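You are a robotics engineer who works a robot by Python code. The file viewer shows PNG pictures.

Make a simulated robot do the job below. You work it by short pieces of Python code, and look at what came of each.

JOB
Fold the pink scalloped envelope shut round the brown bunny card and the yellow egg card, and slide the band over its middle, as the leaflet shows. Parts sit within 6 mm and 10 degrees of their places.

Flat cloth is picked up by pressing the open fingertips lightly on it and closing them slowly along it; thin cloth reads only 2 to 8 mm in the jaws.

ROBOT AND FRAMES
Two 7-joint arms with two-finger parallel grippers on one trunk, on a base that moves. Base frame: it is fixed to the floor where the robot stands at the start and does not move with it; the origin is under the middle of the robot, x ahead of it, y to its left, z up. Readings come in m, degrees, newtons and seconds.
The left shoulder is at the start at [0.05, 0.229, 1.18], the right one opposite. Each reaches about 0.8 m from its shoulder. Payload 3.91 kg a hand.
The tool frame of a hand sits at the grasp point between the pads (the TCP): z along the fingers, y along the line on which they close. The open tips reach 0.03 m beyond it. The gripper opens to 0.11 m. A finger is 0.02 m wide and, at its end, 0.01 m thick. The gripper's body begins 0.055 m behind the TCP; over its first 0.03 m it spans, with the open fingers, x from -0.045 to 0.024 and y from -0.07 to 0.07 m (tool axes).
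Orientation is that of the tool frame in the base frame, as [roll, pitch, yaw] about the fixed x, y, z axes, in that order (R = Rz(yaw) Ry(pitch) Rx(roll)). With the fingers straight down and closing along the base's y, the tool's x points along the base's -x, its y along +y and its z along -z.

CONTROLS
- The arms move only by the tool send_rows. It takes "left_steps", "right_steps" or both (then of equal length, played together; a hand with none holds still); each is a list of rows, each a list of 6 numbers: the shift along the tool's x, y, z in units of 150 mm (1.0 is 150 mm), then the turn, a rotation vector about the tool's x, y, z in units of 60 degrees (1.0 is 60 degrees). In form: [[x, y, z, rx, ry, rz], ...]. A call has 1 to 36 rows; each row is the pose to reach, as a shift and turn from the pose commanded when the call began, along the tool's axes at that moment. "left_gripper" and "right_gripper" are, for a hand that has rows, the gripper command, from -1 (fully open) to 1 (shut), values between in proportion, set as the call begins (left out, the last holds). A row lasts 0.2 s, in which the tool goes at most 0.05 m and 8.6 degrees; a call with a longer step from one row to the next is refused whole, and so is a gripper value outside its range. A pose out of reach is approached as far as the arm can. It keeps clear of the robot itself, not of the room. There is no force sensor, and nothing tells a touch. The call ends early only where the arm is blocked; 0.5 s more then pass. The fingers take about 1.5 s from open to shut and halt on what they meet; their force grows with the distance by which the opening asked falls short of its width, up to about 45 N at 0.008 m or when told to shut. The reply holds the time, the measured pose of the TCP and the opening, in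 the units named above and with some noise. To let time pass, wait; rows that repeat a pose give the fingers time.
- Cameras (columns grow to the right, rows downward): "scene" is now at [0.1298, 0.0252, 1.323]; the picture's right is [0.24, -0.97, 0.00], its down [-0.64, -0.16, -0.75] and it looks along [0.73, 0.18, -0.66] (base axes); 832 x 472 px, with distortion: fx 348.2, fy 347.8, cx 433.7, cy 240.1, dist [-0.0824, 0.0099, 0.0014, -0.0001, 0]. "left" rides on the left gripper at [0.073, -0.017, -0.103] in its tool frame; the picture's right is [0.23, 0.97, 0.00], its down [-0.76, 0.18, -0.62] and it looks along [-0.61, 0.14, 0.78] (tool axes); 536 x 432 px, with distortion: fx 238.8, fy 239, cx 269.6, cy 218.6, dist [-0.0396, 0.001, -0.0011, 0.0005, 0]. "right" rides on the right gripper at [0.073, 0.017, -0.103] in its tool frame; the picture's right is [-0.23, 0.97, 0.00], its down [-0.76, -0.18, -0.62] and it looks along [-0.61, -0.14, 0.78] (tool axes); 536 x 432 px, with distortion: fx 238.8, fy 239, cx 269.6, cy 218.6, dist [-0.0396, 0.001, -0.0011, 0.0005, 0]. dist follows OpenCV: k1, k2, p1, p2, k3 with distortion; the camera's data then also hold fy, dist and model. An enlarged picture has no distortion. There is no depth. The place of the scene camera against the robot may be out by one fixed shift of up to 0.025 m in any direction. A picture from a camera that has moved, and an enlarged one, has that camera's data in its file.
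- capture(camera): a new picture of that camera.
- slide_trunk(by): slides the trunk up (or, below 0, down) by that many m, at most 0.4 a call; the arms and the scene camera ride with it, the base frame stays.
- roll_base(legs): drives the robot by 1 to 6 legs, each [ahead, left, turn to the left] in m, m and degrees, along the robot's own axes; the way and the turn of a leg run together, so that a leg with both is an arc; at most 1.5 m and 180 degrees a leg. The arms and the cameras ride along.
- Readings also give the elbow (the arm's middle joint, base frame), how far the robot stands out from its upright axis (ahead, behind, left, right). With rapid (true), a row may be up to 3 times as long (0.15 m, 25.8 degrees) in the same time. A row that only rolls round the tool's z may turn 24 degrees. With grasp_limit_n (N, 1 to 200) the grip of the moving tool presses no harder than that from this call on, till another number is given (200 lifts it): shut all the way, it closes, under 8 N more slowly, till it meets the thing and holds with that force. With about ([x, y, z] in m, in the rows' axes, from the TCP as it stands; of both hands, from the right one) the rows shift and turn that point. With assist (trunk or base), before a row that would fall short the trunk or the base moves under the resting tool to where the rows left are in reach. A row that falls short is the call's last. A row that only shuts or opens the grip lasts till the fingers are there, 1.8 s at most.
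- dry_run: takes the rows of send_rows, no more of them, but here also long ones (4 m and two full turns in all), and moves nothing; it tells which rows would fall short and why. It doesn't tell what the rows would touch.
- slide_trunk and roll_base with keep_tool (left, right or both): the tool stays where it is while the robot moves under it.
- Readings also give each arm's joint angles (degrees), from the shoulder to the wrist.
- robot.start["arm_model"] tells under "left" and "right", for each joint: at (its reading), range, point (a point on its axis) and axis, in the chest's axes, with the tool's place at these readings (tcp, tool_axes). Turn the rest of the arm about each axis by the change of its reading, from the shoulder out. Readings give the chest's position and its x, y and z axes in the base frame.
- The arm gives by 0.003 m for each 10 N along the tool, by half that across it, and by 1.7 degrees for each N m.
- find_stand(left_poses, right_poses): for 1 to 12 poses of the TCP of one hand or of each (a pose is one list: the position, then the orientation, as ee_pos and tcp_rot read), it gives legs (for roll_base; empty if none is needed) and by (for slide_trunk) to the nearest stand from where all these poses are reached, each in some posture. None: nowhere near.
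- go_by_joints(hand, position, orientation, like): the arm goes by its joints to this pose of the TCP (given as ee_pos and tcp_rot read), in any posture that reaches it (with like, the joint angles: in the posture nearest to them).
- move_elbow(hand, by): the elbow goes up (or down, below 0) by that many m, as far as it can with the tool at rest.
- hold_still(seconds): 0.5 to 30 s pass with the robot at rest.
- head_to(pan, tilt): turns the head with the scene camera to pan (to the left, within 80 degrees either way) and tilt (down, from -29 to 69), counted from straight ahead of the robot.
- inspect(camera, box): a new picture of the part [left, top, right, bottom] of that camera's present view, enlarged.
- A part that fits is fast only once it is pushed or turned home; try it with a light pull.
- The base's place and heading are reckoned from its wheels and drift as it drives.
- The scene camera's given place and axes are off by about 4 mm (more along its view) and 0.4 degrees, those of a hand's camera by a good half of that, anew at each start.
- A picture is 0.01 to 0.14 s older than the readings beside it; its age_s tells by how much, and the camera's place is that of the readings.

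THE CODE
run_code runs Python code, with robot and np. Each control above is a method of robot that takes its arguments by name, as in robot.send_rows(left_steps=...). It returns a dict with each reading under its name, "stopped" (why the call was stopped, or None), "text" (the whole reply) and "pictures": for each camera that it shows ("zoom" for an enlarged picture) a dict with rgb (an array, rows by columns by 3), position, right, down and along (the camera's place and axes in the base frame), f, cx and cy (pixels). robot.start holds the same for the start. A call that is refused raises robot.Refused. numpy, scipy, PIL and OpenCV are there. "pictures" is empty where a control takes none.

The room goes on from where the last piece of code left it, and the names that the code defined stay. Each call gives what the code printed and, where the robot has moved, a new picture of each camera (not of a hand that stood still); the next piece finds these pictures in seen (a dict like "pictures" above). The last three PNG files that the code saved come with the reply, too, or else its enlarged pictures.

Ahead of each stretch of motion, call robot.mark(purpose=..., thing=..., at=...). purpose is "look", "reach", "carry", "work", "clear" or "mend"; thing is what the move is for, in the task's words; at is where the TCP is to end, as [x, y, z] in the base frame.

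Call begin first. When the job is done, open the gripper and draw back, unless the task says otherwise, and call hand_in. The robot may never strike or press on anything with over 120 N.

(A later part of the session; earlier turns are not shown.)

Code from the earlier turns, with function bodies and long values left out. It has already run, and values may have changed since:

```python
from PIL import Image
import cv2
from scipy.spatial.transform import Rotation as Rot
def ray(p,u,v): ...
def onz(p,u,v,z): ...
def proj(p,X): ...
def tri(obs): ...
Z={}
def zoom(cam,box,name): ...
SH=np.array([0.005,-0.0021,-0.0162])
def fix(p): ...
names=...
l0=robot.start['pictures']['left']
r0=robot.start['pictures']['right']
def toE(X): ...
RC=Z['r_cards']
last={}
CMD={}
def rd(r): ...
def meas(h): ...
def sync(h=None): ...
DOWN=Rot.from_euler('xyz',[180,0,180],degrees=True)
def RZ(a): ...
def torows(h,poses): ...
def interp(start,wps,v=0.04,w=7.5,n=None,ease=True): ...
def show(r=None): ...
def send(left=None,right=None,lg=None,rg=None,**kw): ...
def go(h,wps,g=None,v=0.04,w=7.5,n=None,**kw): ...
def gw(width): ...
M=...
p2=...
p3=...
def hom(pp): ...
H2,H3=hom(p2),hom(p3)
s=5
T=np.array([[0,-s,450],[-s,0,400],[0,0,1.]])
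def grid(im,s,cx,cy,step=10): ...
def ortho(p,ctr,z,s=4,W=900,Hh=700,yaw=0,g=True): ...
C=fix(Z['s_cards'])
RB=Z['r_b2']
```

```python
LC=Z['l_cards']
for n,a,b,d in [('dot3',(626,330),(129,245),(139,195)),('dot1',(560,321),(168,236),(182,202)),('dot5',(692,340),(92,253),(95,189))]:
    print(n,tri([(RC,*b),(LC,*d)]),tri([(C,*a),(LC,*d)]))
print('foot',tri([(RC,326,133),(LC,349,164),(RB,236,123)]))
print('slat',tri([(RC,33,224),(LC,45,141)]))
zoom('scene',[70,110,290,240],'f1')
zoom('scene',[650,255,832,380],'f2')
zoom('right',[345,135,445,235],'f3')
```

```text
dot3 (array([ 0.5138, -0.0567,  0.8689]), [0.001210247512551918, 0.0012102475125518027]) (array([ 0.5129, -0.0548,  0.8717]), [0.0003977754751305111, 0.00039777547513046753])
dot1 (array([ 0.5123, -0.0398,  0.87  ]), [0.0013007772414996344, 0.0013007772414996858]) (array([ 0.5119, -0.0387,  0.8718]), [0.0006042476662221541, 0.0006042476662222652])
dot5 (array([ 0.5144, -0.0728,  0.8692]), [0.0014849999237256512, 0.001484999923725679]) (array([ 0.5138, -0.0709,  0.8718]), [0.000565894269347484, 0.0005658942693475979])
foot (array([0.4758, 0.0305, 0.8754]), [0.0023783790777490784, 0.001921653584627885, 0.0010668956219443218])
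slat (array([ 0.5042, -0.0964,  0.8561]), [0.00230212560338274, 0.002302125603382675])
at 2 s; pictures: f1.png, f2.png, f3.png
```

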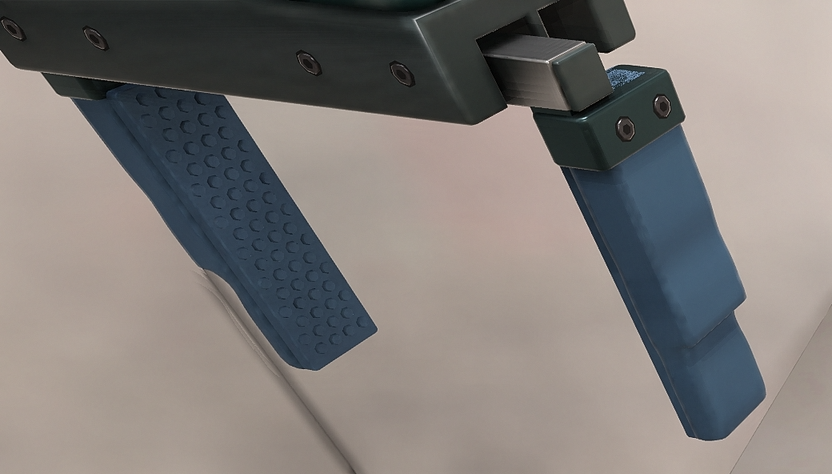

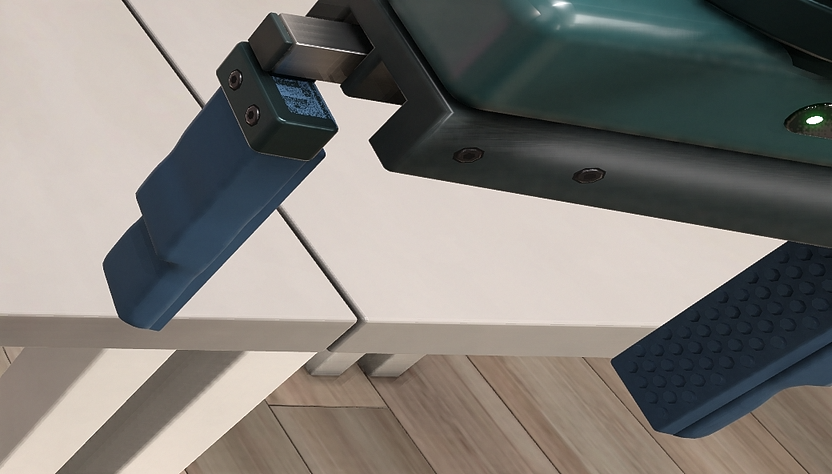

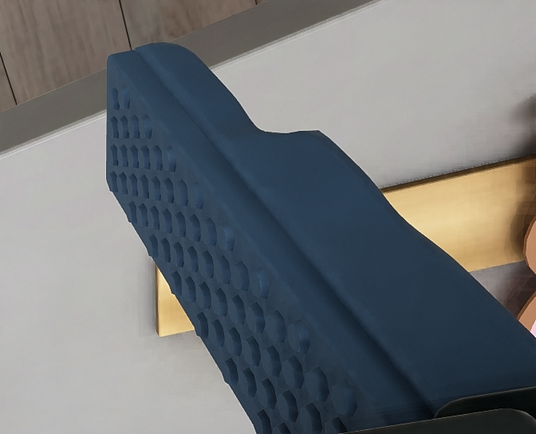

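```python
robot.mark(purpose='look',thing='room between base and table leg',at=list(CMD['right'][0]))
r=rd(robot.head_to(pan=0,tilt=69))
print(r['pictures'].keys())
p=r['pictures'].get('scene') or robot.capture(camera='scene')['pictures']['scene']
Z['s_down']=p
print({k:v for k,v in p.items() if k!='rgb'})
```

```text
dict_keys([])
{'position': array([0.0947, 0.0001, 1.2834]), 'right': array([ 0.0018, -1.    ,  0.    ]), 'down': array([-0.9321, -0.0017, -0.3621]), 'along': array([ 0.3621,  0.0007, -0.9321]), 'f': 348.2, 'cx': 433.7, 'cy': 240.1, 'fy': 347.8, 'dist': array([-0.0824,  0.0099,  0.0014, -0.0001,  0.    ]), 'model': 'radial', 'age_s': 0.132}
at 3 s; pictures: scene
```

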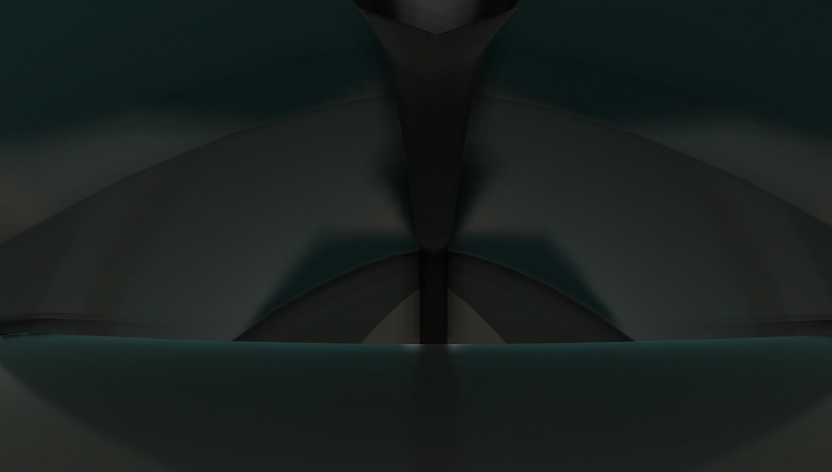

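```python
for z in (0,0.1,0.2,0.3): print(z,onz(r0,182,6,z),onz(r0,215,0,z),'| left top row',onz(l0,0,0,z),onz(l0,100,0,z),onz(l0,200,0,z))
Image.fromarray(cv2.resize(r0['rgb'][:60,140:280],None,fx=5,fy=5,interpolation=cv2.INTER_CUBIC)).save('a1.png')
print(robot.find_stand(left_poses=[[0.81,0.41,0.89,180,0,-166.7]],right_poses=[[0.5,-0.05,0.9,180,0,180],[0.755,0.30,0.885,180,0,-166.7]]))
```

```text
0 [ 0.1179 -0.3052  0.    ] [ 0.1321 -0.1757  0.    ] | left top row [ 0.3537 -0.8691  0.    ] [ 0.2798 -0.4411  0.    ] [ 0.1985 -0.0393  0.    ]
0.1 [ 0.1313 -0.2793  0.1   ] [ 0.1444 -0.1607  0.1   ] | left top row [ 0.3447 -0.78    0.1   ] [ 0.2766 -0.3859  0.1   ] [ 0.2017 -0.0157  0.1   ]
0.2 [ 0.1448 -0.2535  0.2   ] [ 0.1567 -0.1457  0.2   ] | left top row [ 0.3356 -0.691   0.2   ] [ 0.2734 -0.3306  0.2   ] [0.2049 0.0078 0.2   ]
0.3 [ 0.1583 -0.2277  0.3   ] [ 0.169  -0.1307  0.3   ] | left top row [ 0.3266 -0.602   0.3   ] [ 0.2701 -0.2754  0.3   ] [0.2081 0.0314 0.3   ]
{'stopped': None, 'text': 'legs: None\nby: None', 'legs': None, 'by': None, 'pictures': {}}
at 3 s; pictures: scene, a1.png
```

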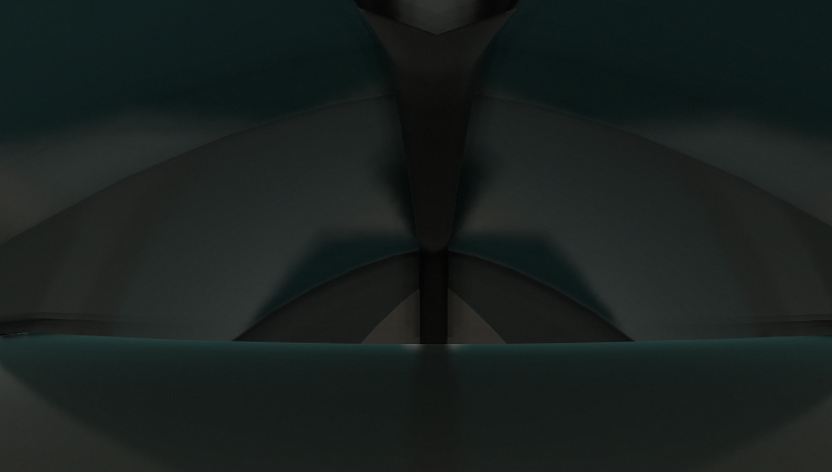

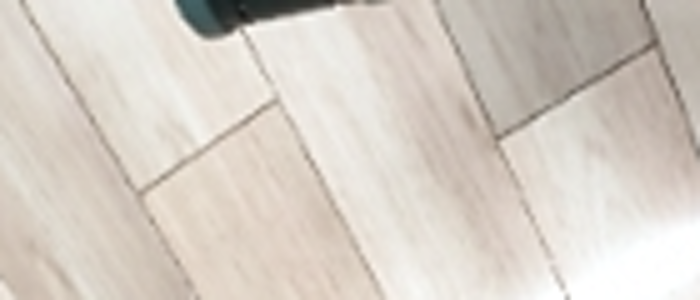

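```python
from scipy.optimize import least_squares
AM=robot.start['arm_model']
def fk(h,q):
    m=AM[h]; Rm=np.eye(3); t=np.zeros(3); pts=[]
    for i in range(7):
        a=np.array(m['axis'][i]); a=a/np.linalg.norm(a); p=np.array(m['point'][i])
        pts.append(Rm@p+t)
        Ri=Rot.from_rotvec(a*np.radians(q[i]-m['at'][i])).as_matrix()
        t=t+Rm@(p-Ri@p); Rm=Rm@Ri
    return Rm@np.array(m['tcp'])+t, Rm@np.array(m['tool_axes']).T, pts
print(fk('right',last['right_joint angles'])[:2], np.array(last['right_ee_pos'])-last['chest position'])
def ik(h,p,Rr,q0=None,n=6,seed=0):
    rg=np.array(AM[h]['range']); mid=rg.mean(1); half=(rg[:,1]-rg[:,0])/2; rs=np.random.RandomState(seed); best=None
    for k in range(n):
        q=np.clip(q0 if (q0 is not None and k==0) else mid+rs.uniform(-.6,.6,7)*half,rg[:,0]+.1,rg[:,1]-.1)
        def f(q):
            x,Rm,_=fk(h,q); return np.r_[(x-p)*1000,Rot.from_matrix(Rm@Rr.as_matrix().T).as_rotvec()*300,((q-mid)/half)**3*0.7]
        s=least_squares(f,q,bounds=(rg[:,0],rg[:,1]),max_nfev=60)
        if best is None or s.cost<best.cost: best=s
    return best.x,np.linalg.norm(best.fun[:6]),fk(h,best.x)[2][3]
def toolR(zdir,xdir):
    z=np.array(zdir,float); z/=np.linalg.norm(z); x=np.array(xdir,float); x-=z*(x@z); x/=np.linalg.norm(x)
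    return Rot.from_matrix(np.stack([x,np.cross(z,x),z],1))
def test(h,tip,zdir,xdir,base,name='',n=4):
    Rr=toolR(zdir,xdir); p=np.array(tip)-Rr.apply([0,0,0.03])-np.array(base)
    q,e,el=ik(h,p,Rr,n=n); print(name,h,'err %.1f'%e,np.round(q),'elbow',np.round(el+base,2))
import time; t0=time.time()
b=np.array([-0.47,0.0,1.18])
test('left',[0,0.14,.855],[0,0,-1],[0,1,0],b,'Lflap camera out')
test('left',[0,0.05,.868],[0,-.7,-.7],[0,1,0],b,'Lflap end')
test('right',[0,-0.14,.855],[0,0,-1],[0,-1,0],b,'Rflap')
test('right',[-.157,-0.02,.855],[0,0,-1],[-1,0,0],b,'near')
b=np.array([-0.40,0.0,1.13])
test('right',[.157,-0.02,.855],[0,0,-1],[1,0,0],b,'far cam out')
test('left',[.235,0.095,.858],[0.1,0,-1],[0,1,0],b,'band')
for xd in ([1,0,0],[-1,0,0]):
  for zd in ([0,-1,0],[.5,-.87,0],[.7,-.7,0]):
    test('left',[-0.03,0.23,.862],zd,xd,b,'pinch %s %s'%(zd,xd))
print(time.time()-t0)
```

```text
(array([ 0.3582, -0.2135, -0.1217]), array([[-1.    ,  0.0028,  0.0011],
       [ 0.0028,  1.    ,  0.0003],
       [-0.0011,  0.0003, -1.    ]])) [ 0.3569 -0.2121 -0.1221]
Lflap camera out left err 0.0 [  79.   35.  -94.   95. -100.   81.  151.] elbow [-0.16  0.39  1.13]
Lflap end left err 0.0 [ 64.  42. -82.  93. -74.  49. 125.] elbow [-0.2   0.42  1.08]
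Rflap right err 0.0 [  79.   35.  -94.   95. -100.   81.  151.] elbow [-0.16 -0.39  1.13]
near right err 0.0 [  82.   19. -103.  117.   76.  -80.  100.] elbow [-0.12 -0.31  1.13]
far cam out right err 0.0 [ 88.   6. -99.  59. -87.  81.  52.] elbow [-0.04 -0.24  1.12]
band left err 0.0 [ 86.   8. -95.  44. -92.  79. 126.] elbow [-0.04  0.25  1.11]
pinch [0, -1, 0] [1, 0, 0] left err 0.0 [ 27.  68. -59.  86. -12.  75. -31.] elbow [-0.28  0.51  1.02]
pinch [0.5, -0.87, 0] [1, 0, 0] left err 0.0 [ 17.  82. -67. 108.  27.  48. -66.] elbow [-0.32  0.53  1.07]
pinch [0.7, -0.7, 0] [1, 0, 0] left err 0.0 [ 15.  83. -72. 117.  55.  44. -95.] elbow [-0.33  0.53  1.08]
pinch [0, -1, 0] [-1, 0, 0] left err 0.0 [ 50.  70. -90.  86.  -0.  74. 140.] elbow [-0.26  0.51  1.05]
pinch [0.5, -0.87, 0] [-1, 0, 0] left err 0.0 [ 18.  82. -68. 108.  27.  48. 114.] elbow [-0.32  0.53  1.07]
pinch [0.7, -0.7, 0] [-1, 0, 0] left err 0.0 [  5.  83. -62. 117.  54.  43.  86.] elbow [-0.34  0.53  1.08]
2.832766532897949
at 3 s; pictures: none, as the robot has not moved
```

```python
robot.mark(purpose='reach',thing='brown bunny card',at=[0.54,0.034,1.059])
rd(robot.head_to(pan=0,tilt=46))
r=rd(robot.roll_base(legs=[[0.1636,0.1394,13.3]]))
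sync(); show(); print(r['text'])
```

```text
left [0.3639, 0.4141, 1.1643] [179.9, 0.0, -171.7] w 0.1101 j [-13.4, 119.7, 39.2, 125.0, -53.2, 90.8, -130.9] err mm [0. 0. 0.]
right [0.4799, -0.0638, 1.0599] [-180.0, -0.1, -171.9] w 0.11 j [93.4, 57.8, -79.6, 125.3, -80.8, 99.7, -111.4] err mm [0. 0. 0.]
t 10.4 stopped stopped in leg 1: the robot was blocked (the scanner: something stands in the base's way); the commanded pose is now the measured one chest [0.0946, 0.0966, 1.1802]
t: 10.4
left_ee_pos: [0.3639, 0.4141, 1.1643]
left_tcp_rot: [179.9, 0.0, -171.7]
left_grip_width: 0.1101
left_joint angles: [-13.4, 119.7, 39.2, 125.0, -53.2, 90.8, -130.9]
left_elbow: [0.1251, 0.595, 1.3389]
right_ee_pos: [0.4799, -0.0638, 1.0599]
right_tcp_rot: [-180.0, -0.1, -171.9]
right_grip_width: 0.11
right_joint angles: [93.4, 57.8, -79.6, 125.3, -80.8, 99.7, -111.4]
right_elbow: [0.3915, -0.3463, 1.1932]
trunk travel left (down, up): [-0.401, 0.102]
robot x, y, heading: [0.0954, 0.0974, 8.2]
stands out: [0.403, 0.295, 0.565, 0.542]
chest position: [0.0946, 0.0966, 1.1802]
chest axes: [[0.9896, 0.1438, 0.0], [-0.1438, 0.9896, 0.0], [0.0, 0.0, 1.0]]
head pan, tilt: [0.0, 46.0]
stopped in leg 1: the robot was blocked (the scanner: something stands in the base's way); the commanded pose is now the measured one
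at 10 s; pictures: scene, right, left
```

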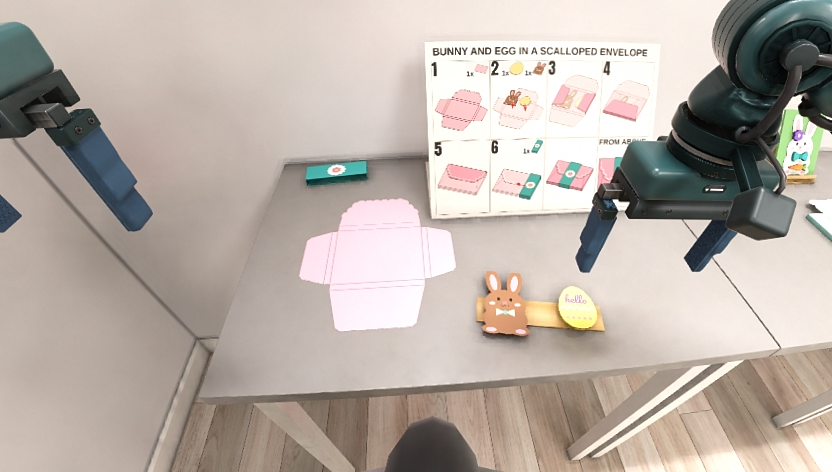

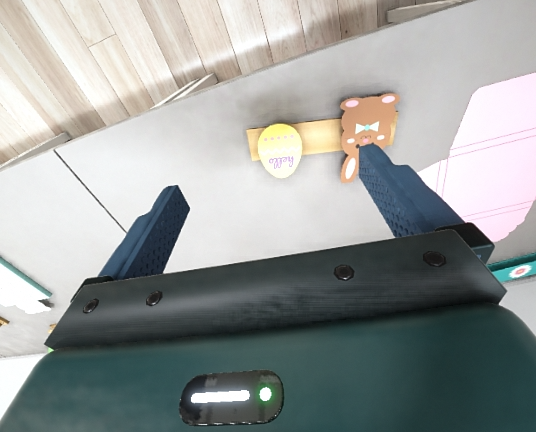

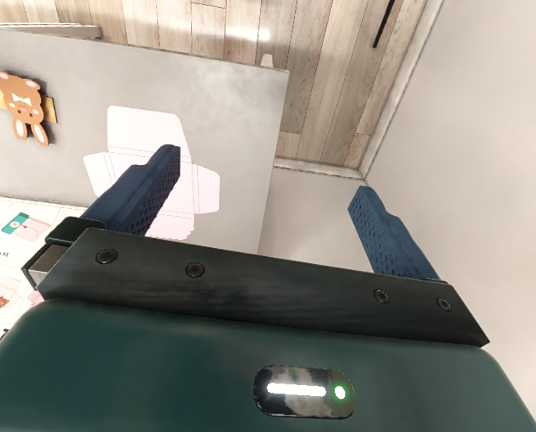

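```python
robot.mark(purpose='reach',thing='brown bunny card',at=[0.617,-0.128,1.06])
r=rd(robot.roll_base(legs=[[0,-0.118,0],[0.1134,0.005,5.1]]))
sync(); show(); print(last['robot x, y, heading'])
```

```text
left [0.4675, 0.3431, 1.1644] [180.0, 0.0, -166.6] w 0.1101 j [-13.4, 119.7, 39.2, 125.0, -53.2, 90.8, -130.9] err mm [0. 0. 0.]
right [0.6255, -0.1224, 1.0588] [-180.0, 0.1, -166.8] w 0.11 j [93.4, 57.8, -79.6, 125.3, -80.8, 99.7, -111.4] err mm [0. 0. 0.]
t 13.3 stopped None chest [0.2289, 0.0021, 1.1814]
[0.2284, 0.0038, 13.1]
at 13 s; pictures: scene, right, left
```

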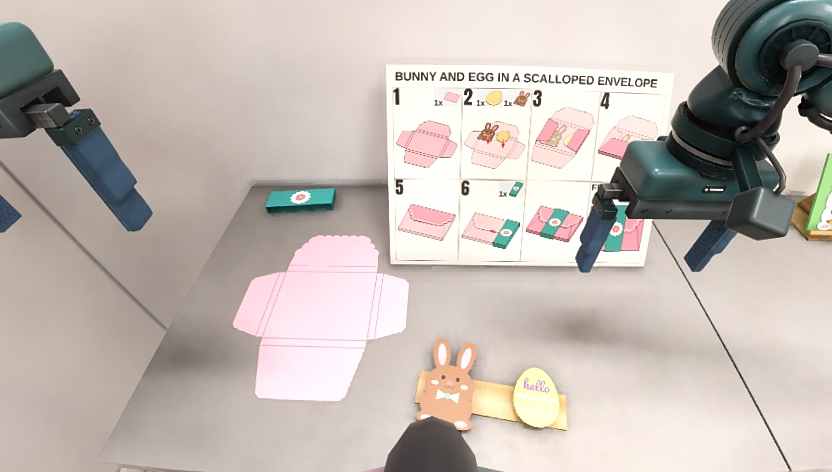

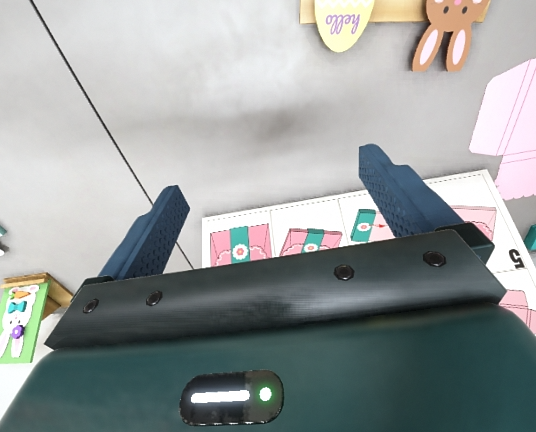

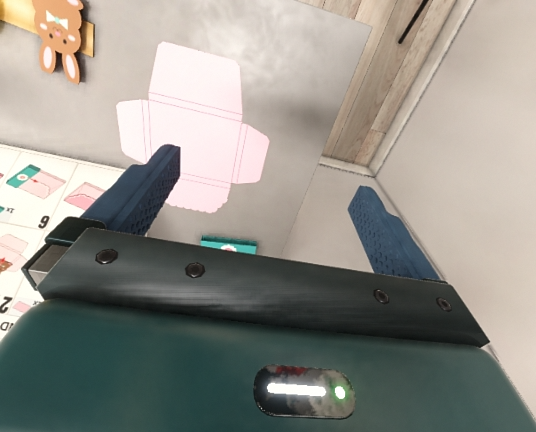

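```python
for i in range(3):
    r=robot.capture(camera='left'); print({k:v for k,v in r.items() if k not in('pictures','text')}, r['pictures']['left']['position'])
zoom('scene',[225,228,415,408],'s_env2')
zoom('left',[110,35,280,220],'l_env2')
zoom('right',[440,50,536,205],'r_env2')
```

```text
{'stopped': None, 'taken': ''} [0.4017 0.3087 1.2679]
{'stopped': None, 'taken': ''} [0.4017 0.3087 1.2679]
{'stopped': None, 'taken': ''} [0.4017 0.3087 1.2679]
at 13 s; pictures: s_env2.png, l_env2.png, r_env2.png
```

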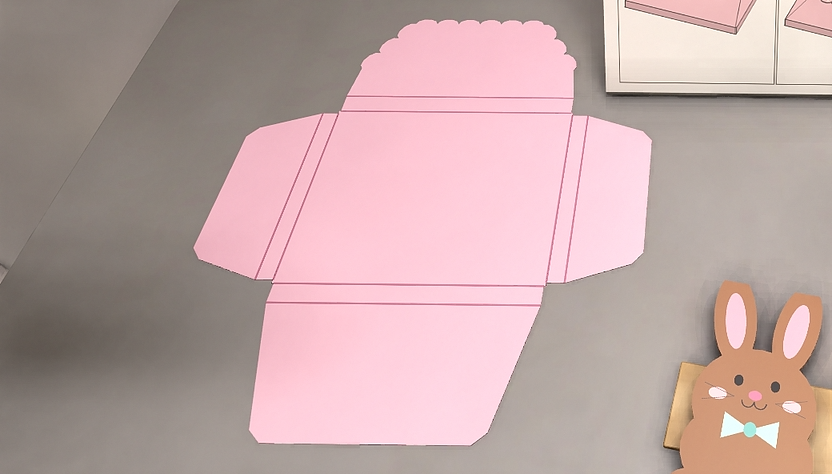

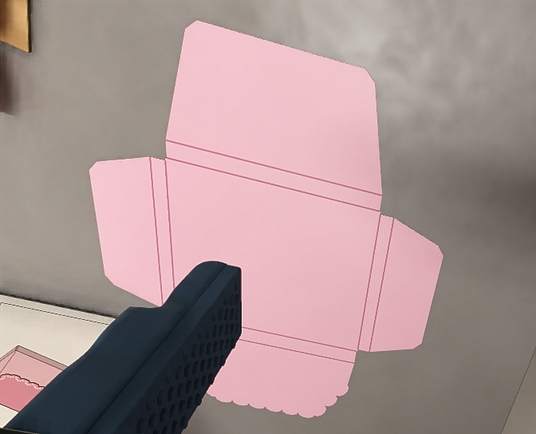

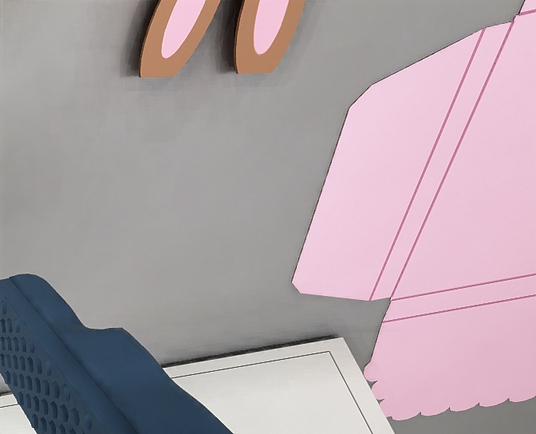

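```python
M.update(lw_N=(-59,86.5),lw_F=(59,86.5),rw_N=(-59,-86.5),rw_F=(59,-86.5))
def fitsim(p,px,z,model=None,scale=True):
    model=model or M
    W=np.array([onz(p,*px[k],z)[:2] for k in px])*1000; Q=np.array([model[k] for k in px],float)
    w=W[:,0]+1j*W[:,1]; q=Q[:,0]+1j*Q[:,1]
    a=np.sum((w-w.mean())*np.conj(q-q.mean()))/np.sum(abs(q-q.mean())**2); sc=abs(a)
    if not scale: a/=abs(a)
    t=w.mean()-a*q.mean()
    return np.round([t.real,t.imag],1),round(float(np.degrees(np.angle(a))),2),round(float(sc),4),round(float(np.abs(w-a*q-t).max()),2)
ps2=dict(NL=(273,283),NR=(546,286),FL=(339,111.5),FR=(573.5,113.5),nf_L1=(249,430),nf_L2=(258,443),nf_R2=(471,446),nf_R1=(488,433),lf_N1=(198,259),lf_N2=(193.5,248),lf_F2=(246,135),lf_F1=(259,127),rf_N1=(632,265),rf_N2=(643.5,254),rf_F2=(651.5,139),rf_F1=(644,131))
pl2=dict(NL=(381,211),NR=(166,158),FL=(357,351),nf_L1=(375,83),nf_L2=(366,69),nf_R2=(196,20.5),nf_R1=(185,28),lf_N1=(438,245),lf_N2=(443,256),lf_F2=(422,344),lf_F1=(414,349),rf_N1=(96,162),rf_N2=(89.5,170),rf_F2=(105,275),rf_F1=(113,284))
pr2=dict(NR=(516,16),FR=(391,299),rf_N1=(371,86),rf_N2=(349.5,107),rf_F2=(292,282),rf_F1=(300,293),rw_F=(370,300.5),rw_N=(484,28))
S2=dict(Z['s_env2']); S2['position']=S2['position']+RZ(13.1).apply(SH)
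for z in (0.850,0.8555,0.860):
    print(z,'S',fitsim(S2,ps2,z),'L',fitsim(Z['l_env2'],pl2,z),'R',fitsim(Z['r_env2'],pr2,z))
for k in pr2:
    if k in pl2: print(k,tri([(Z['l_env2'],*pl2[k]),(Z['r_env2'],*pr2[k])]))
```

```text
0.85 S (array([610.4, 265.6]), 12.55, 1.0143, 0.84) L (array([610.5, 258.8]), 12.64, 1.0176, 1.11) R (array([606.1, 275.8]), 12.19, 1.0205, 0.66)
0.8555 S (array([607.4, 262.7]), 12.55, 1.0019, 0.83) L (array([607.7, 259.5]), 12.64, 1.0042, 1.1) R (array([605.1, 268.8]), 12.19, 1.0026, 0.65)
0.86 S (array([604.8, 260.4]), 12.55, 0.9918, 0.82) L (array([605.5, 260. ]), 12.64, 0.9932, 1.09) R (array([604.3, 263.1]), 12.19, 0.9879, 0.64)
NR (array([0.5615, 0.1746, 0.863 ]), [0.0003421118365932737, 0.0003421118365931153])
rf_N1 (array([0.5851, 0.132 , 0.8635]), [0.0005789444257955957, 0.0005789444257954538])
rf_N2 (array([0.5929, 0.1281, 0.8629]), [0.0006207064762724592, 0.0006207064762725486])
rf_F2 (array([0.6692, 0.1449, 0.8628]), [0.0007272495079562521, 0.0007272495079563183])
rf_F1 (array([0.6744, 0.1514, 0.8632]), [0.0004004691904003941, 0.00040046919040033946])
at 13 s; pictures: none, as the robot has not moved
```

```python
def mount(p,pose):
    t,Rr=pose; return Rr.inv().apply(p['position']-t), Rr.inv().apply(np.array([p['right'],p['down'],p['along']]))
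for h in('left','right'):
    print(h,mount(seen[h],meas(h)))
    print(h,mount(robot.start['pictures'][h],(np.array(robot.start[h+'_ee_pos']),Rot.from_euler('xyz',robot.start[h+'_tcp_rot'],degrees=True))))
ims=[]
for h,boxes in (('right',[[345,135,405,195],[145,175,205,235]]),('left',[[135,135,195,195],[335,175,395,235]])):
    row=[]
    for i,bx in enumerate(boxes):
        p=robot.inspect(camera=h,box=bx)['pictures']['zoom']; Z[f'fing_{h}{i}']=p
        t,Rr=meas(h); im=p['rgb'].copy()
        for sx in(-1,1):
            for sy in(-1,1):
                u,v=proj(p,t+Rr.apply([sx*.01,sy*.055,.03]))[0]
                if 0<u<536 and 0<v<434: cv2.drawMarker(im,(int(round(u)),int(round(v))),(255,0,0),cv2.MARKER_CROSS,9,1); print(h,i,sx,sy,round(u,1),round(v,1),p['f'])
        row.append(im)
    Image.fromarray(np.hstack(row)).save(f'a_{h}.png')
```

```text
left (array([ 0.072 , -0.0182, -0.1035]), array([[ 0.2259,  0.9742,  0.0015],
       [-0.7616,  0.1777, -0.6231],
       [-0.6073,  0.1397,  0.7821]]))
left (array([ 0.0729, -0.0167, -0.1028]), array([[ 0.2268,  0.9739,  0.0025],
       [-0.7619,  0.179 , -0.6225],
       [-0.6068,  0.1393,  0.7826]]))
right (array([ 0.0735,  0.018 , -0.1043]), array([[-0.2275,  0.9738,  0.0001],
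       [-0.7635, -0.1783, -0.6207],
       [-0.6044, -0.1413,  0.7841]]))
right (array([ 0.0733,  0.0161, -0.1031]), array([[-0.2281,  0.9737,  0.0011],
       [-0.7615, -0.1776, -0.6234],
       [-0.6067, -0.143 ,  0.782 ]]))
right 0 -1 1 130.7 306.0 1691.8
right 0 1 1 129.2 93.7 1691.8
right 1 -1 -1 415.4 246.4 1706.7
right 1 1 -1 322.9 71.8 1706.7
left 0 -1 -1 404.3 291.7 1689.4
left 0 1 -1 405.6 76.3 1689.4
left 1 -1 1 130.1 234.1 1709.2
left 1 1 1 224.8 56.7 1709.2
at 13 s; pictures: a_right.png, a_left.png
```

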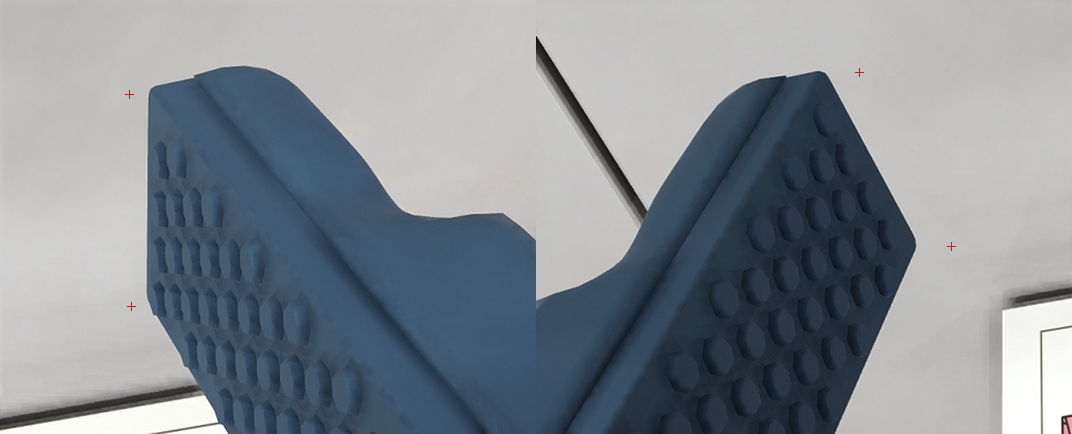

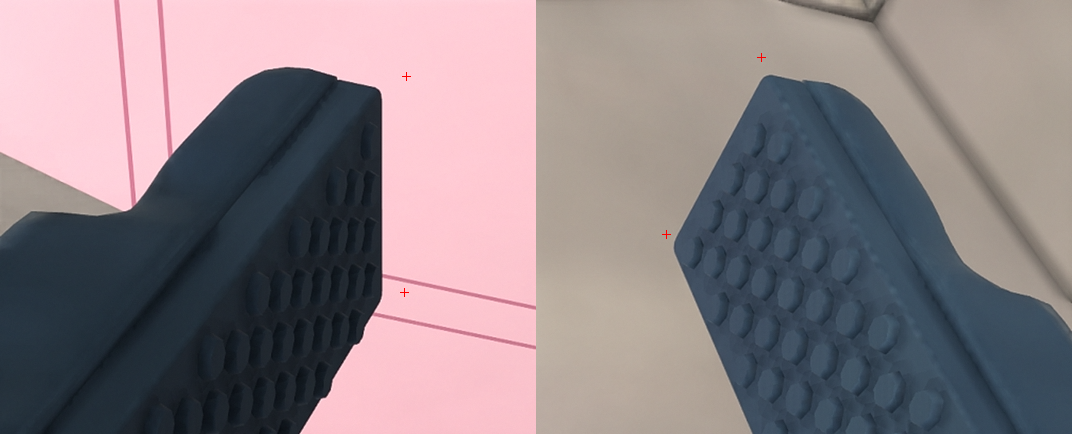

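```python
def nominal(h):
    s=1 if h=='left' else -1
    A=np.array([[0.2275*s,0.9738,0],[-0.762,0.178*s,-0.6225],[-0.6063,0.1415*s,0.7827]]).T
    return np.array([0.0729,-0.0172*s,-0.1034]),Rot.from_matrix(A)
def camR(p): return Rot.from_matrix(np.array([p['right'],p['down'],p['along']]).T)
def toolfromcam(h,p):
    t,Rm=nominal(h); Rt=camR(p)*Rm.inv(); return p['position']-Rt.apply(t),Rt
def adj(p,d,shift=np.zeros(3)):
    Rc=camR(p); q=dict(p); q['position']=p['position']+Rc.apply(d[:3])+shift
    A=(Rc*Rot.from_rotvec(d[3:6])).as_matrix(); q['right'],q['down'],q['along']=A.T; return q
zoom('scene',[405,330,580,440],'s_cards2'); zoom('right',[295,0,495,80],'r_cards2'); zoom('left',[0,0,110,90],'l_cards2')
for h in('left','right'): t,Rt=toolfromcam(h,seen[h]); print(t,Rt.as_euler('xyz',degrees=True))
```

```text
[0.4688 0.3421 1.1646] [-179.9272    0.0625 -166.6872]
[ 0.6245 -0.1218  1.0595] [ 179.9768   -0.0341 -166.802 ]
at 13 s; pictures: s_cards2.png, r_cards2.png, l_cards2.png
```

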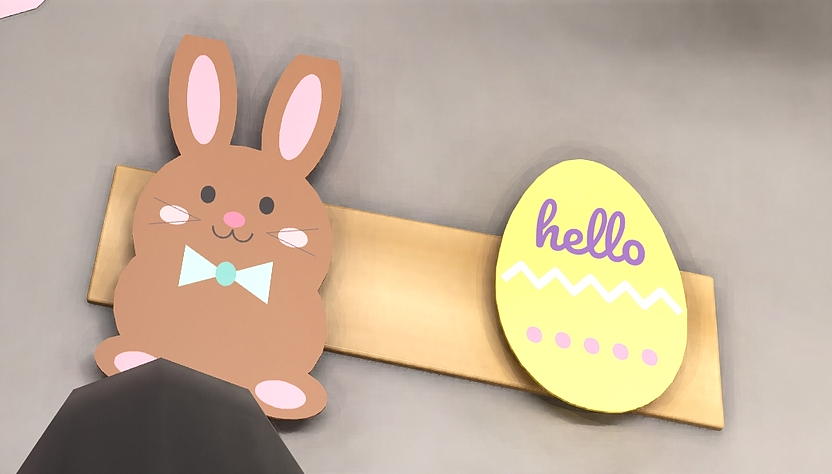

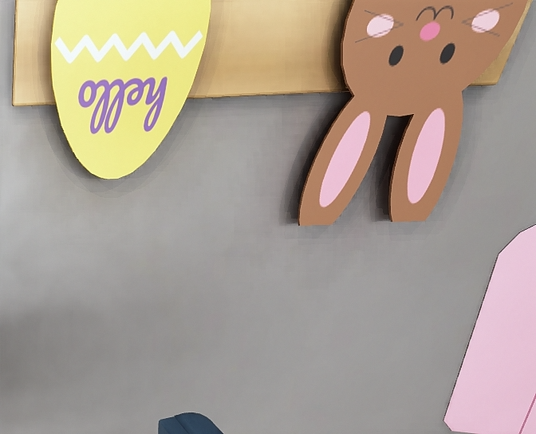

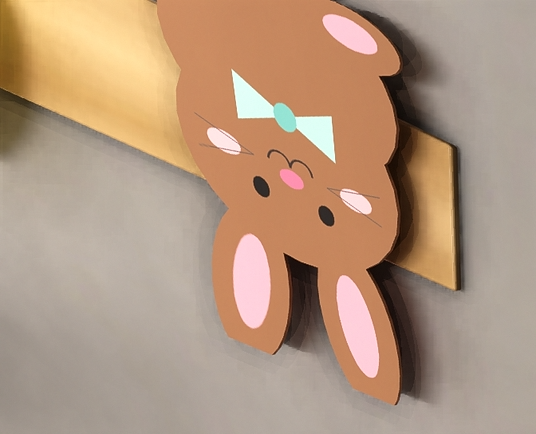

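```python
# views: name -> (picture, camera, stand, {point:pixel})
V=[(Z['s_env'],'scene',0,{k:v for k,v in names.items() if k in M}),
 (Z['l_env'],'left',0,dict(NL=(400,194),NR=(128,194),FL=(400,347),FR=(162,347),nf_L2=(352,56),nf_R2=(143,56),nf_L1=(366,67),nf_R1=(133,67),lf_N2=(492,224),lf_N1=(484,215),lf_F2=(484,325),rf_N2=(42,224),rf_N1=(49,215))),
 (Z['r_env'],'right',0,dict(NL=(397,142),FL=(378,265),nf_L2=(366,43),nf_L1=(380,47),lf_N2=(484,137),lf_N1=(477,132),lf_F2=(463,223))),
 (Z['s_env2'],'scene',1,ps2),(Z['l_env2'],'left',1,pl2),(Z['r_env2'],'right',1,pr2),
 (Z['s_cards'],'scene',0,dict(bow=(205,268),eyeR=(249,209),eyeL=(179,199),footL=(111,344),footR=(273,370),dot3=(626,330),dot1=(560,321),dot5=(692,340))),
 (RC,'right',0,dict(bow=(390,185),eyeR=(373,235),eyeL=(418,225),footL=(434,108),footR=(326,133),dot3=(129,245),dot1=(168,236),dot5=(92,253))),
 (RB,'right',0,dict(bow=(291,198),eyeR=(235,271),eyeL=(304,256),footL=(407,83),footR=(236,123))),
 (LC,'left',0,dict(dot3=(139,195),dot1=(182,202),dot5=(95,189),footR=(349,164))),
 (Z['s_cards2'],'scene',1,dict(bow=(226,273),eyeR=(266.5,205.5),eyeL=(208,194),footR=(280,395),dot3=(591.5,346),dot1=(533.5,334),dot5=(650,357))),
 (Z['r_cards2'],'right',1,dict(eyeR=(396,55.5),eyeL=(447.5,53))),
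 (Z['l_cards2'],'left',1,dict(bow=(285,118),eyeR=(261.5,187),eyeL=(326,216),footL=(350,34)))]
FO=[('right','fing_right0',[((1,1),(148,85)),((-1,1),(147,302))]),('right','fing_right1',[((1,-1),(287,69)),((-1,-1),(382,244))]),
    ('left','fing_left0',[((1,-1),(382,89)),((-1,-1),(382,304))]),('left','fing_left1',[((1,1),(230,73)),((-1,1),(136,247))])]
free=['bow','eyeR','eyeL','footL','footR','dot3','dot1','dot5']
init=dict(bow=(.503,.05,.877),eyeR=(.525,.042,.877),eyeL=(.524,.06,.877),footL=(.472,.068,.877),footR=(.473,.029,.877),dot3=(.513,-.055,.875),dot1=(.512,-.039,.875),dot5=(.514,-.071,.875))
HEAD={0:0.1,1:13.1}
def unpack(x):
    return dict(left=x[0:6],right=x[6:12],scene=x[12:18],sh=x[18:21],st=x[21:24],env=x[24:29],fg=x[29:32],pts={k:x[32+3*i:35+3*i] for i,k in enumerate(free)})
def resid(x,ztouch=None):
    U=unpack(x); out=[]
    for p,cam,st,px in V:
        q=adj(p,U[cam],RZ(HEAD[st]).apply(U['sh']) if cam=='scene' else np.zeros(3))
        X=[]
        for k in px:
            if k in free: X.append(U['pts'][k])
            else: e=U['env']; X.append(np.array([e[0],e[1],e[2]])+RZ(e[3]).apply([M[k][0]*e[4]/1000,M[k][1]*e[4]/1000,0]))
        X=np.array(X)
        if st==0: X=RZ(U['st'][2]).apply(X-[.6,.2,0])+[.6+U['st'][0],.2+U['st'][1],0]
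        dist=np.linalg.norm(X-q['position'],axis=1)[:,None]
        out.append(((proj(q,X)-np.array(list(px.values())))*dist/q['f']/0.0007).ravel())
    for h,n,pp in FO:
        p=Z[n]; t,Rt=toolfromcam(h,p); q=adj(p,U[h]); g=U['fg']
        for (sx,sy),uv in pp: out.append((proj(q,t+Rt.apply([sx*(.01+g[0]),sy*(.0558+g[1]),.03+g[2]]))[0]-uv)/3)
    for h in('left','right'): out.append(U[h]/np.array([.002]*3+[.004]*3))
    out+= [U['scene']/np.array([.003,.003,.005]+[.006]*3),U['sh']/.015,U['fg']/np.array([.0005,.0006,.0007]),U['st']/np.array([.02,.02,3])]
    if ztouch: out.append([(U['env'][2]-ztouch)/0.0003])
    return np.concatenate(out)
x0=np.r_[np.zeros(24),.607,.261,.858,12.5,1,np.zeros(3),np.array([init[k] for k in free]).ravel()]
sol=least_squares(resid,x0,x_scale='jac'); U=unpack(sol.x); sd=unpack(np.sqrt(np.diag(np.linalg.inv(sol.jac.T@sol.jac))))
print(sol.cost,len(sol.fun))
for k in U: 
    if k!='pts': print(k,U[k],sd[k])
for k in free: print(k,U['pts'][k],sd['pts'][k])
```

```text
65.1211467329632 285
left [-0.0005 -0.0003 -0.0005  0.0011 -0.0034  0.0025] [0.0003 0.0005 0.0011 0.0014 0.0012 0.0009]
right [ 0.0001 -0.0005 -0.     -0.0024  0.0091 -0.0008] [0.0002 0.0005 0.0011 0.0017 0.0011 0.0009]
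scene [-0.0006 -0.0015  0.0054 -0.0011  0.0024  0.0008] [0.0019 0.0025 0.0027 0.0015 0.0016 0.0011]
sh [ 0.0006  0.     -0.0117] [0.0014 0.0016 0.0036]
st [-0.0074  0.0035  0.5971] [0.0003 0.0003 0.0518]
env [ 0.6013  0.2589  0.8673 12.5056  0.9753] [0.0007 0.0004 0.0011 0.0633 0.001 ]
fg [ 0.      0.0009 -0.    ] [0.0001 0.0004 0.0007]
bow [0.5059 0.0505 0.8815] [0.0006 0.0004 0.0011]
eyeR [0.5281 0.0423 0.8815] [0.0006 0.0004 0.0011]
eyeL [0.5273 0.0602 0.8815] [0.0006 0.0004 0.0011]
footL [0.4762 0.069  0.8814] [0.0006 0.0004 0.0011]
footR [0.4783 0.0298 0.8806] [0.0007 0.0004 0.0012]
dot3 [ 0.5106 -0.0534  0.8803] [0.0009 0.0006 0.0015]
dot1 [ 0.5099 -0.0373  0.8806] [0.0009 0.0006 0.0015]
dot5 [ 0.5113 -0.0692  0.8804] [0.0009 0.0006 0.0015]
at 13 s; pictures: none, as the robot has not moved
```

```python
for h in('left','right'): CMD[h]=toolfromcam(h,seen[h])
def YAW(a): return RZ(a)*DOWN
def campose(h):
    return toolfromcam(h,robot.capture(camera=h)['pictures'][h])
def rep(h):
    t,Rt=campose(h); print(h,'cam-derived',t,'err mm',np.round((t-CMD[h][0])*1000,1),'rot err',np.round(np.degrees((Rt*CMD[h][1].inv()).as_rotvec()),2),'| reading',last[h+'_ee_pos'],last[h+'_grip_width'],last[h+'_joint angles']); return t,Rt
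robot.mark(purpose='reach',thing='brown bunny card',at=[0.5059,0.0505,0.9055])
r=go('right',[([0.515,0.04,0.975],YAW(3.5)),([0.5059,0.0505,0.94],YAW(3))],g=gw(0.082))
rep('right')
zoom('right',[170,60,370,230],'r_b3')
```

```text
right cam-derived [0.5061 0.0495 0.9414] err mm [ 0.2 -1.   1.4] rot err [ 0.09 -0.01  0.02] | reading [0.5071, 0.0487, 0.9417] 0.082 [82.3, 19.3, -93.7, 125.2, -99.5, 89.1, -63.4]
at 15 s; pictures: scene, right, r_b3.png
```

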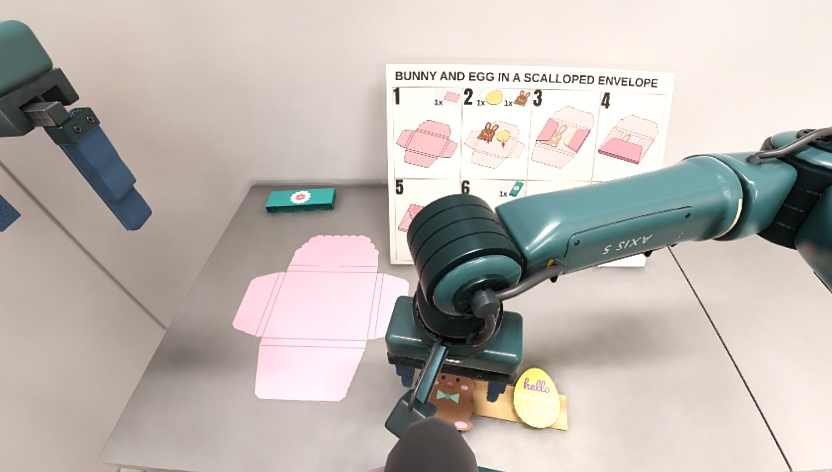

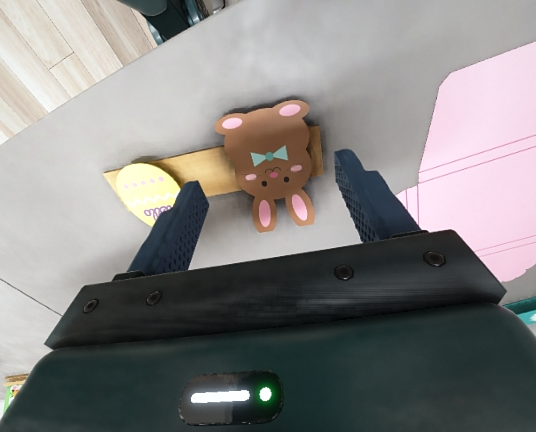

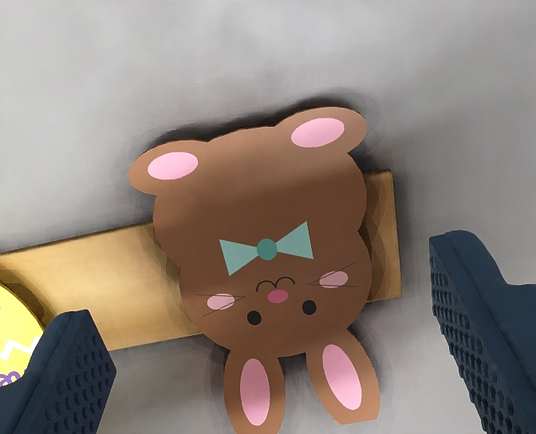

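```python
zoom('right',[105,150,200,230],'r_e3'); zoom('right',[395,35,536,260],'r_env3'); print(last['right_elbow'],toE(last['right_elbow']))
```

```text
[0.6392, -0.2202, 1.1404] [-0.0771 -0.4811  1.1404]
at 15 s; pictures: r_e3.png, r_env3.png
```

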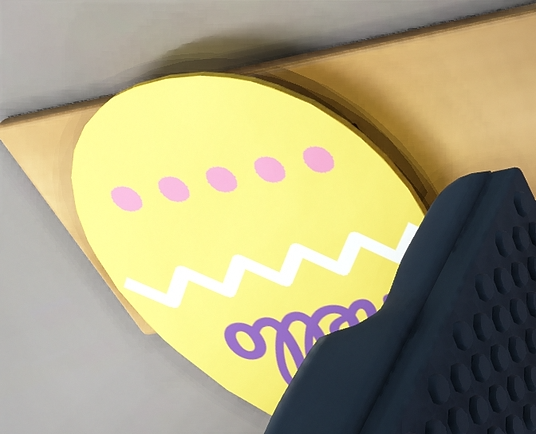

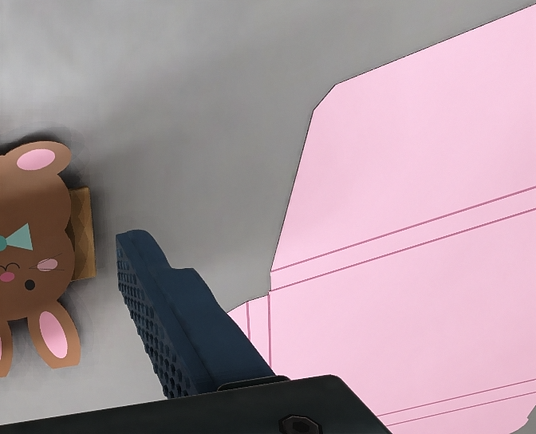

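```python
V+= [(Z['r_b3'],'right',1,dict(bow=(267,249.5),eyeR=(254,318),eyeL=(309,307),footL=(318,132),footR=(173,166))),
     (Z['r_e3'],'right',1,dict(dot5=(126.5,198),dot3=(222,179),dot1=(318.5,159))),
     (Z['r_env3'],'right',1,dict(NR=(269.5,291.5),nw_R=(271,271),nf_R1=(314,110),nf_R2=(336,84.5),rw_N=(247,301)))]
def solve(ztouch=None):
    global sol,U,sd
    sol=least_squares(resid,sol.x,x_scale='jac',kwargs=dict(ztouch=ztouch)); U=unpack(sol.x); sd=unpack(np.sqrt(np.diag(np.linalg.inv(sol.jac.T@sol.jac))))
    print(sol.cost,len(sol.fun))
    for k in U: 
        if k!='pts': print(k,U[k],sd[k])
    for k in free: print(k,U['pts'][k],sd['pts'][k])
solve()
def cal(p,cam): return adj(p,U[cam],RZ(last['robot x, y, heading'][2]).apply(U['sh']) if cam=='scene' else np.zeros(3))
Image.fromarray(ortho(cal(Z['s_cards2'],'scene'),(0.52,0.0),U['pts']['bow'][2],s=4,yaw=0)).save('a1.png')
```

```text
89.05646871908715 311
left [-0.0011  0.0001  0.0006  0.0045  0.0001  0.0053] [0.0002 0.0005 0.001  0.0011 0.0011 0.0007]
right [ 0.0001  0.0004  0.001   0.0031  0.0094 -0.0029] [0.0002 0.0005 0.001  0.0013 0.0009 0.0007]
scene [-0.001  -0.0012  0.0045 -0.0013  0.0024  0.0008] [0.0019 0.0025 0.0027 0.0015 0.0016 0.001 ]
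sh [ 0.0006  0.0006 -0.0138] [0.0013 0.0016 0.0036]
st [-0.0071  0.0035  0.6474] [0.0003 0.0002 0.0473]
env [ 0.6005  0.2599  0.865  12.4714  0.9764] [0.0006 0.0002 0.001  0.0598 0.001 ]
fg [-0.0001  0.0005 -0.0002] [0.0001 0.0004 0.0006]
bow [0.505  0.0512 0.8794] [0.0006 0.0003 0.001 ]
eyeR [0.5273 0.0431 0.8792] [0.0006 0.0003 0.001 ]
eyeL [0.5265 0.0609 0.8793] [0.0006 0.0003 0.001 ]
footL [0.4754 0.0698 0.8795] [0.0005 0.0003 0.001 ]
footR [0.4775 0.0306 0.8782] [0.0006 0.0003 0.0011]
dot3 [ 0.5105 -0.0531  0.8764] [0.0007 0.0005 0.0013]
dot1 [ 0.5096 -0.0369  0.8769] [0.0008 0.0005 0.0013]
dot5 [ 0.5112 -0.069   0.8764] [0.0007 0.0006 0.0012]
at 15 s; pictures: a1.png
```

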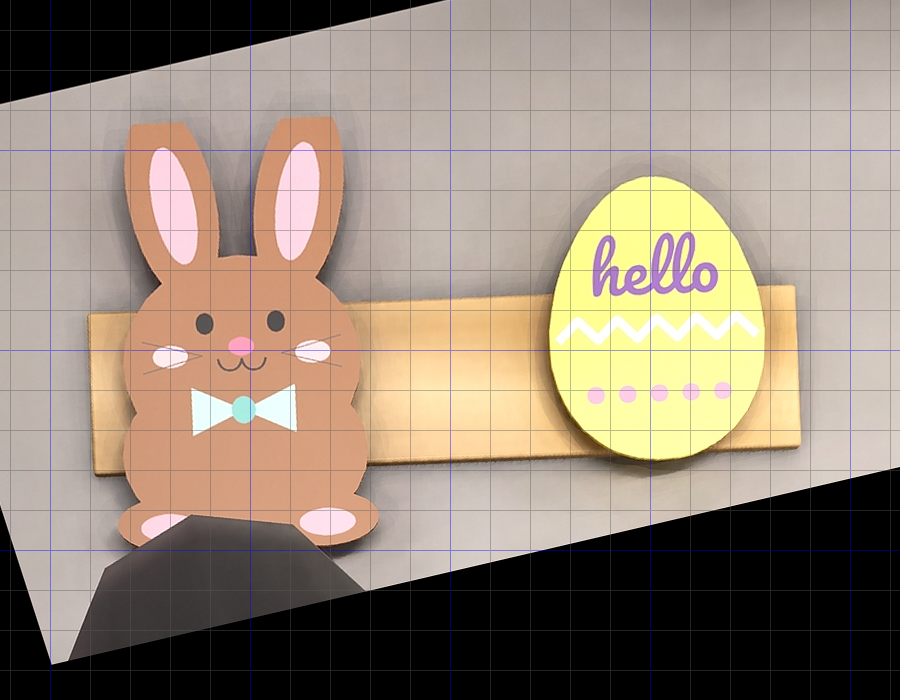

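```python
go('right',[([0.5052,0.0518,0.9022],YAW(3))],v=0.02,g=gw(0.074))
rep('right')
send(right=[CMD['right']],rg=1,grasp_limit_n=12)
rep('right')
zoom('right',[170,70,370,260],'r_b4')
```

```text
right cam-derived [0.5059 0.0518 0.9019] err mm [ 0.7 -0.  -0.3] rot err [-0.02  0.04 -0.09] | reading [0.5062, 0.0507, 0.9016] 0.074 [78.4, 18.8, -98.3, 122.8, -105.7, 86.0, -64.3]
right cam-derived [0.5059 0.0517 0.9018] err mm [ 0.7 -0.1 -0.4] rot err [-0.01  0.04 -0.1 ] | reading [0.5062, 0.0506, 0.9015] 0.061 [78.4, 18.8, -98.3, 122.8, -105.7, 86.0, -64.3]
at 17 s; pictures: scene, right, r_b4.png
```

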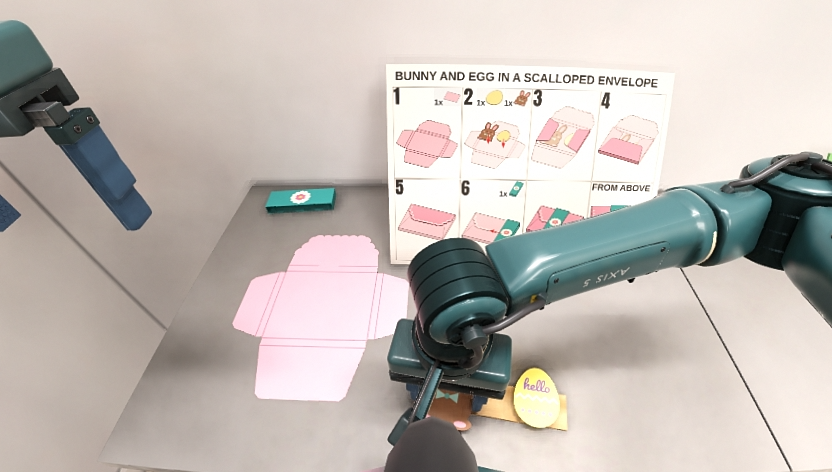

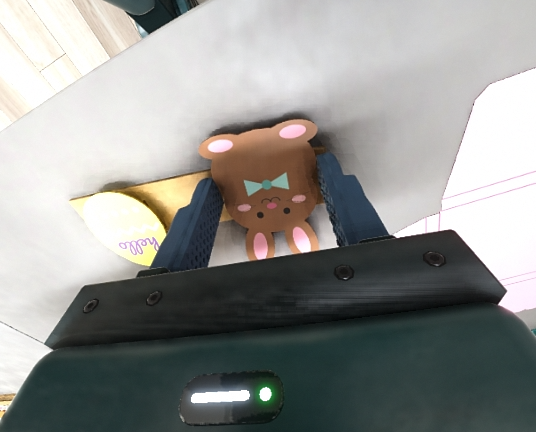

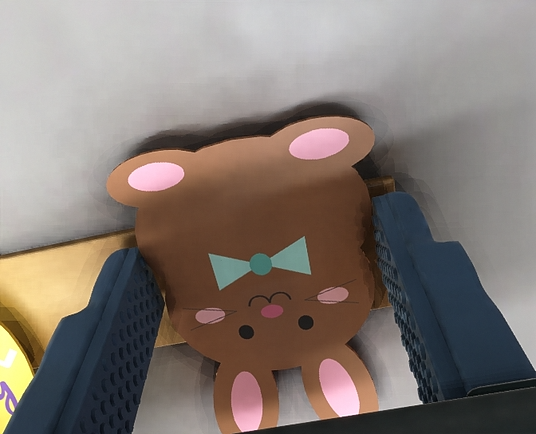

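```python
p=cal(Z['r_b4'],'right')
px=dict(bow=(260.5,264),eyeR=(246.5,332),eyeL=(306,322.5),footL=(319,143),footR=(156,177))
for z in(0.872,0.876,0.879,0.882):
    print(z,fitsim(p,px,z,{k:U['pts'][k][:2]*1000-U['pts']['bow'][:2]*1000 for k in px}))
a=zoom('right',[300,135,360,215],'t1'); b_=zoom('right',[180,165,240,245],'t2')
```

```text
0.872 (array([509.1,  50.9]), -0.65, 1.0563, 0.35)
0.876 (array([506.8,  51.3]), -0.65, 1.0244, 0.34)
0.879 (array([505.1,  51.7]), -0.65, 1.0005, 0.33)
0.882 (array([503.3,  52. ]), -0.65, 0.9767, 0.32)
at 17 s; pictures: t1.png, t2.png
```

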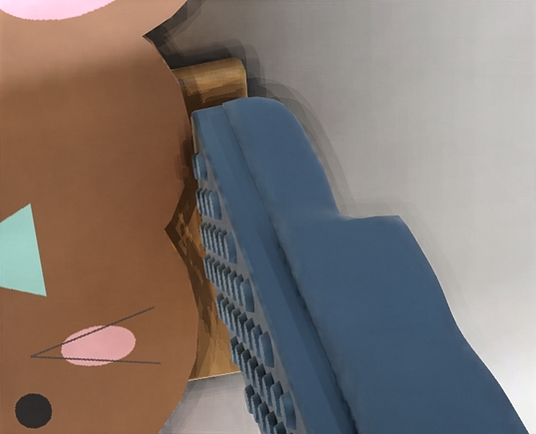

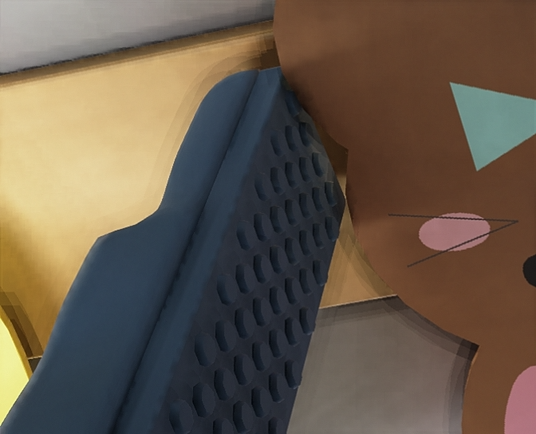

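```python
ENV=dict(o=np.array([0.6005,0.2599,0.865]),yaw=12.47)
def W(x,y,z=0): return ENV['o']+RZ(ENV['yaw']).apply(np.array([x,y,z])/1000.)
def Einv(P): return RZ(ENV['yaw']).inv().apply(np.array(P)-ENV['o'])*1000
tgt=W(-18.7,33.0,39)
wps=[([0.507,0.056,0.93],YAW(3)),(W(-45,-60,72),YAW(8)),(W(-21,25,58),YAW(13.1)),(tgt,YAW(13.1))]
ps=interp(CMD['right'],wps,v=0.03)
print(robot.dry_run(right_steps=torows('right',ps))['text'])
robot.mark(purpose='carry',thing='brown bunny card',at=list(W(-18.7,33,31)))
send(right=ps); rep('right')
zoom('right',[120,50,420,290],'r_b5')
```

```text
every row is in reach
right cam-derived [0.5757 0.2896 0.905 ] err mm [0.6 1.5 1. ] rot err [-0.01 -0.01  0.13] | reading [0.5773, 0.2892, 0.9044] 0.061 [79.5, -23.3, -94.5, 53.5, -97.6, 84.0, -102.4]
at 20 s; pictures: scene, right, r_b5.png
```

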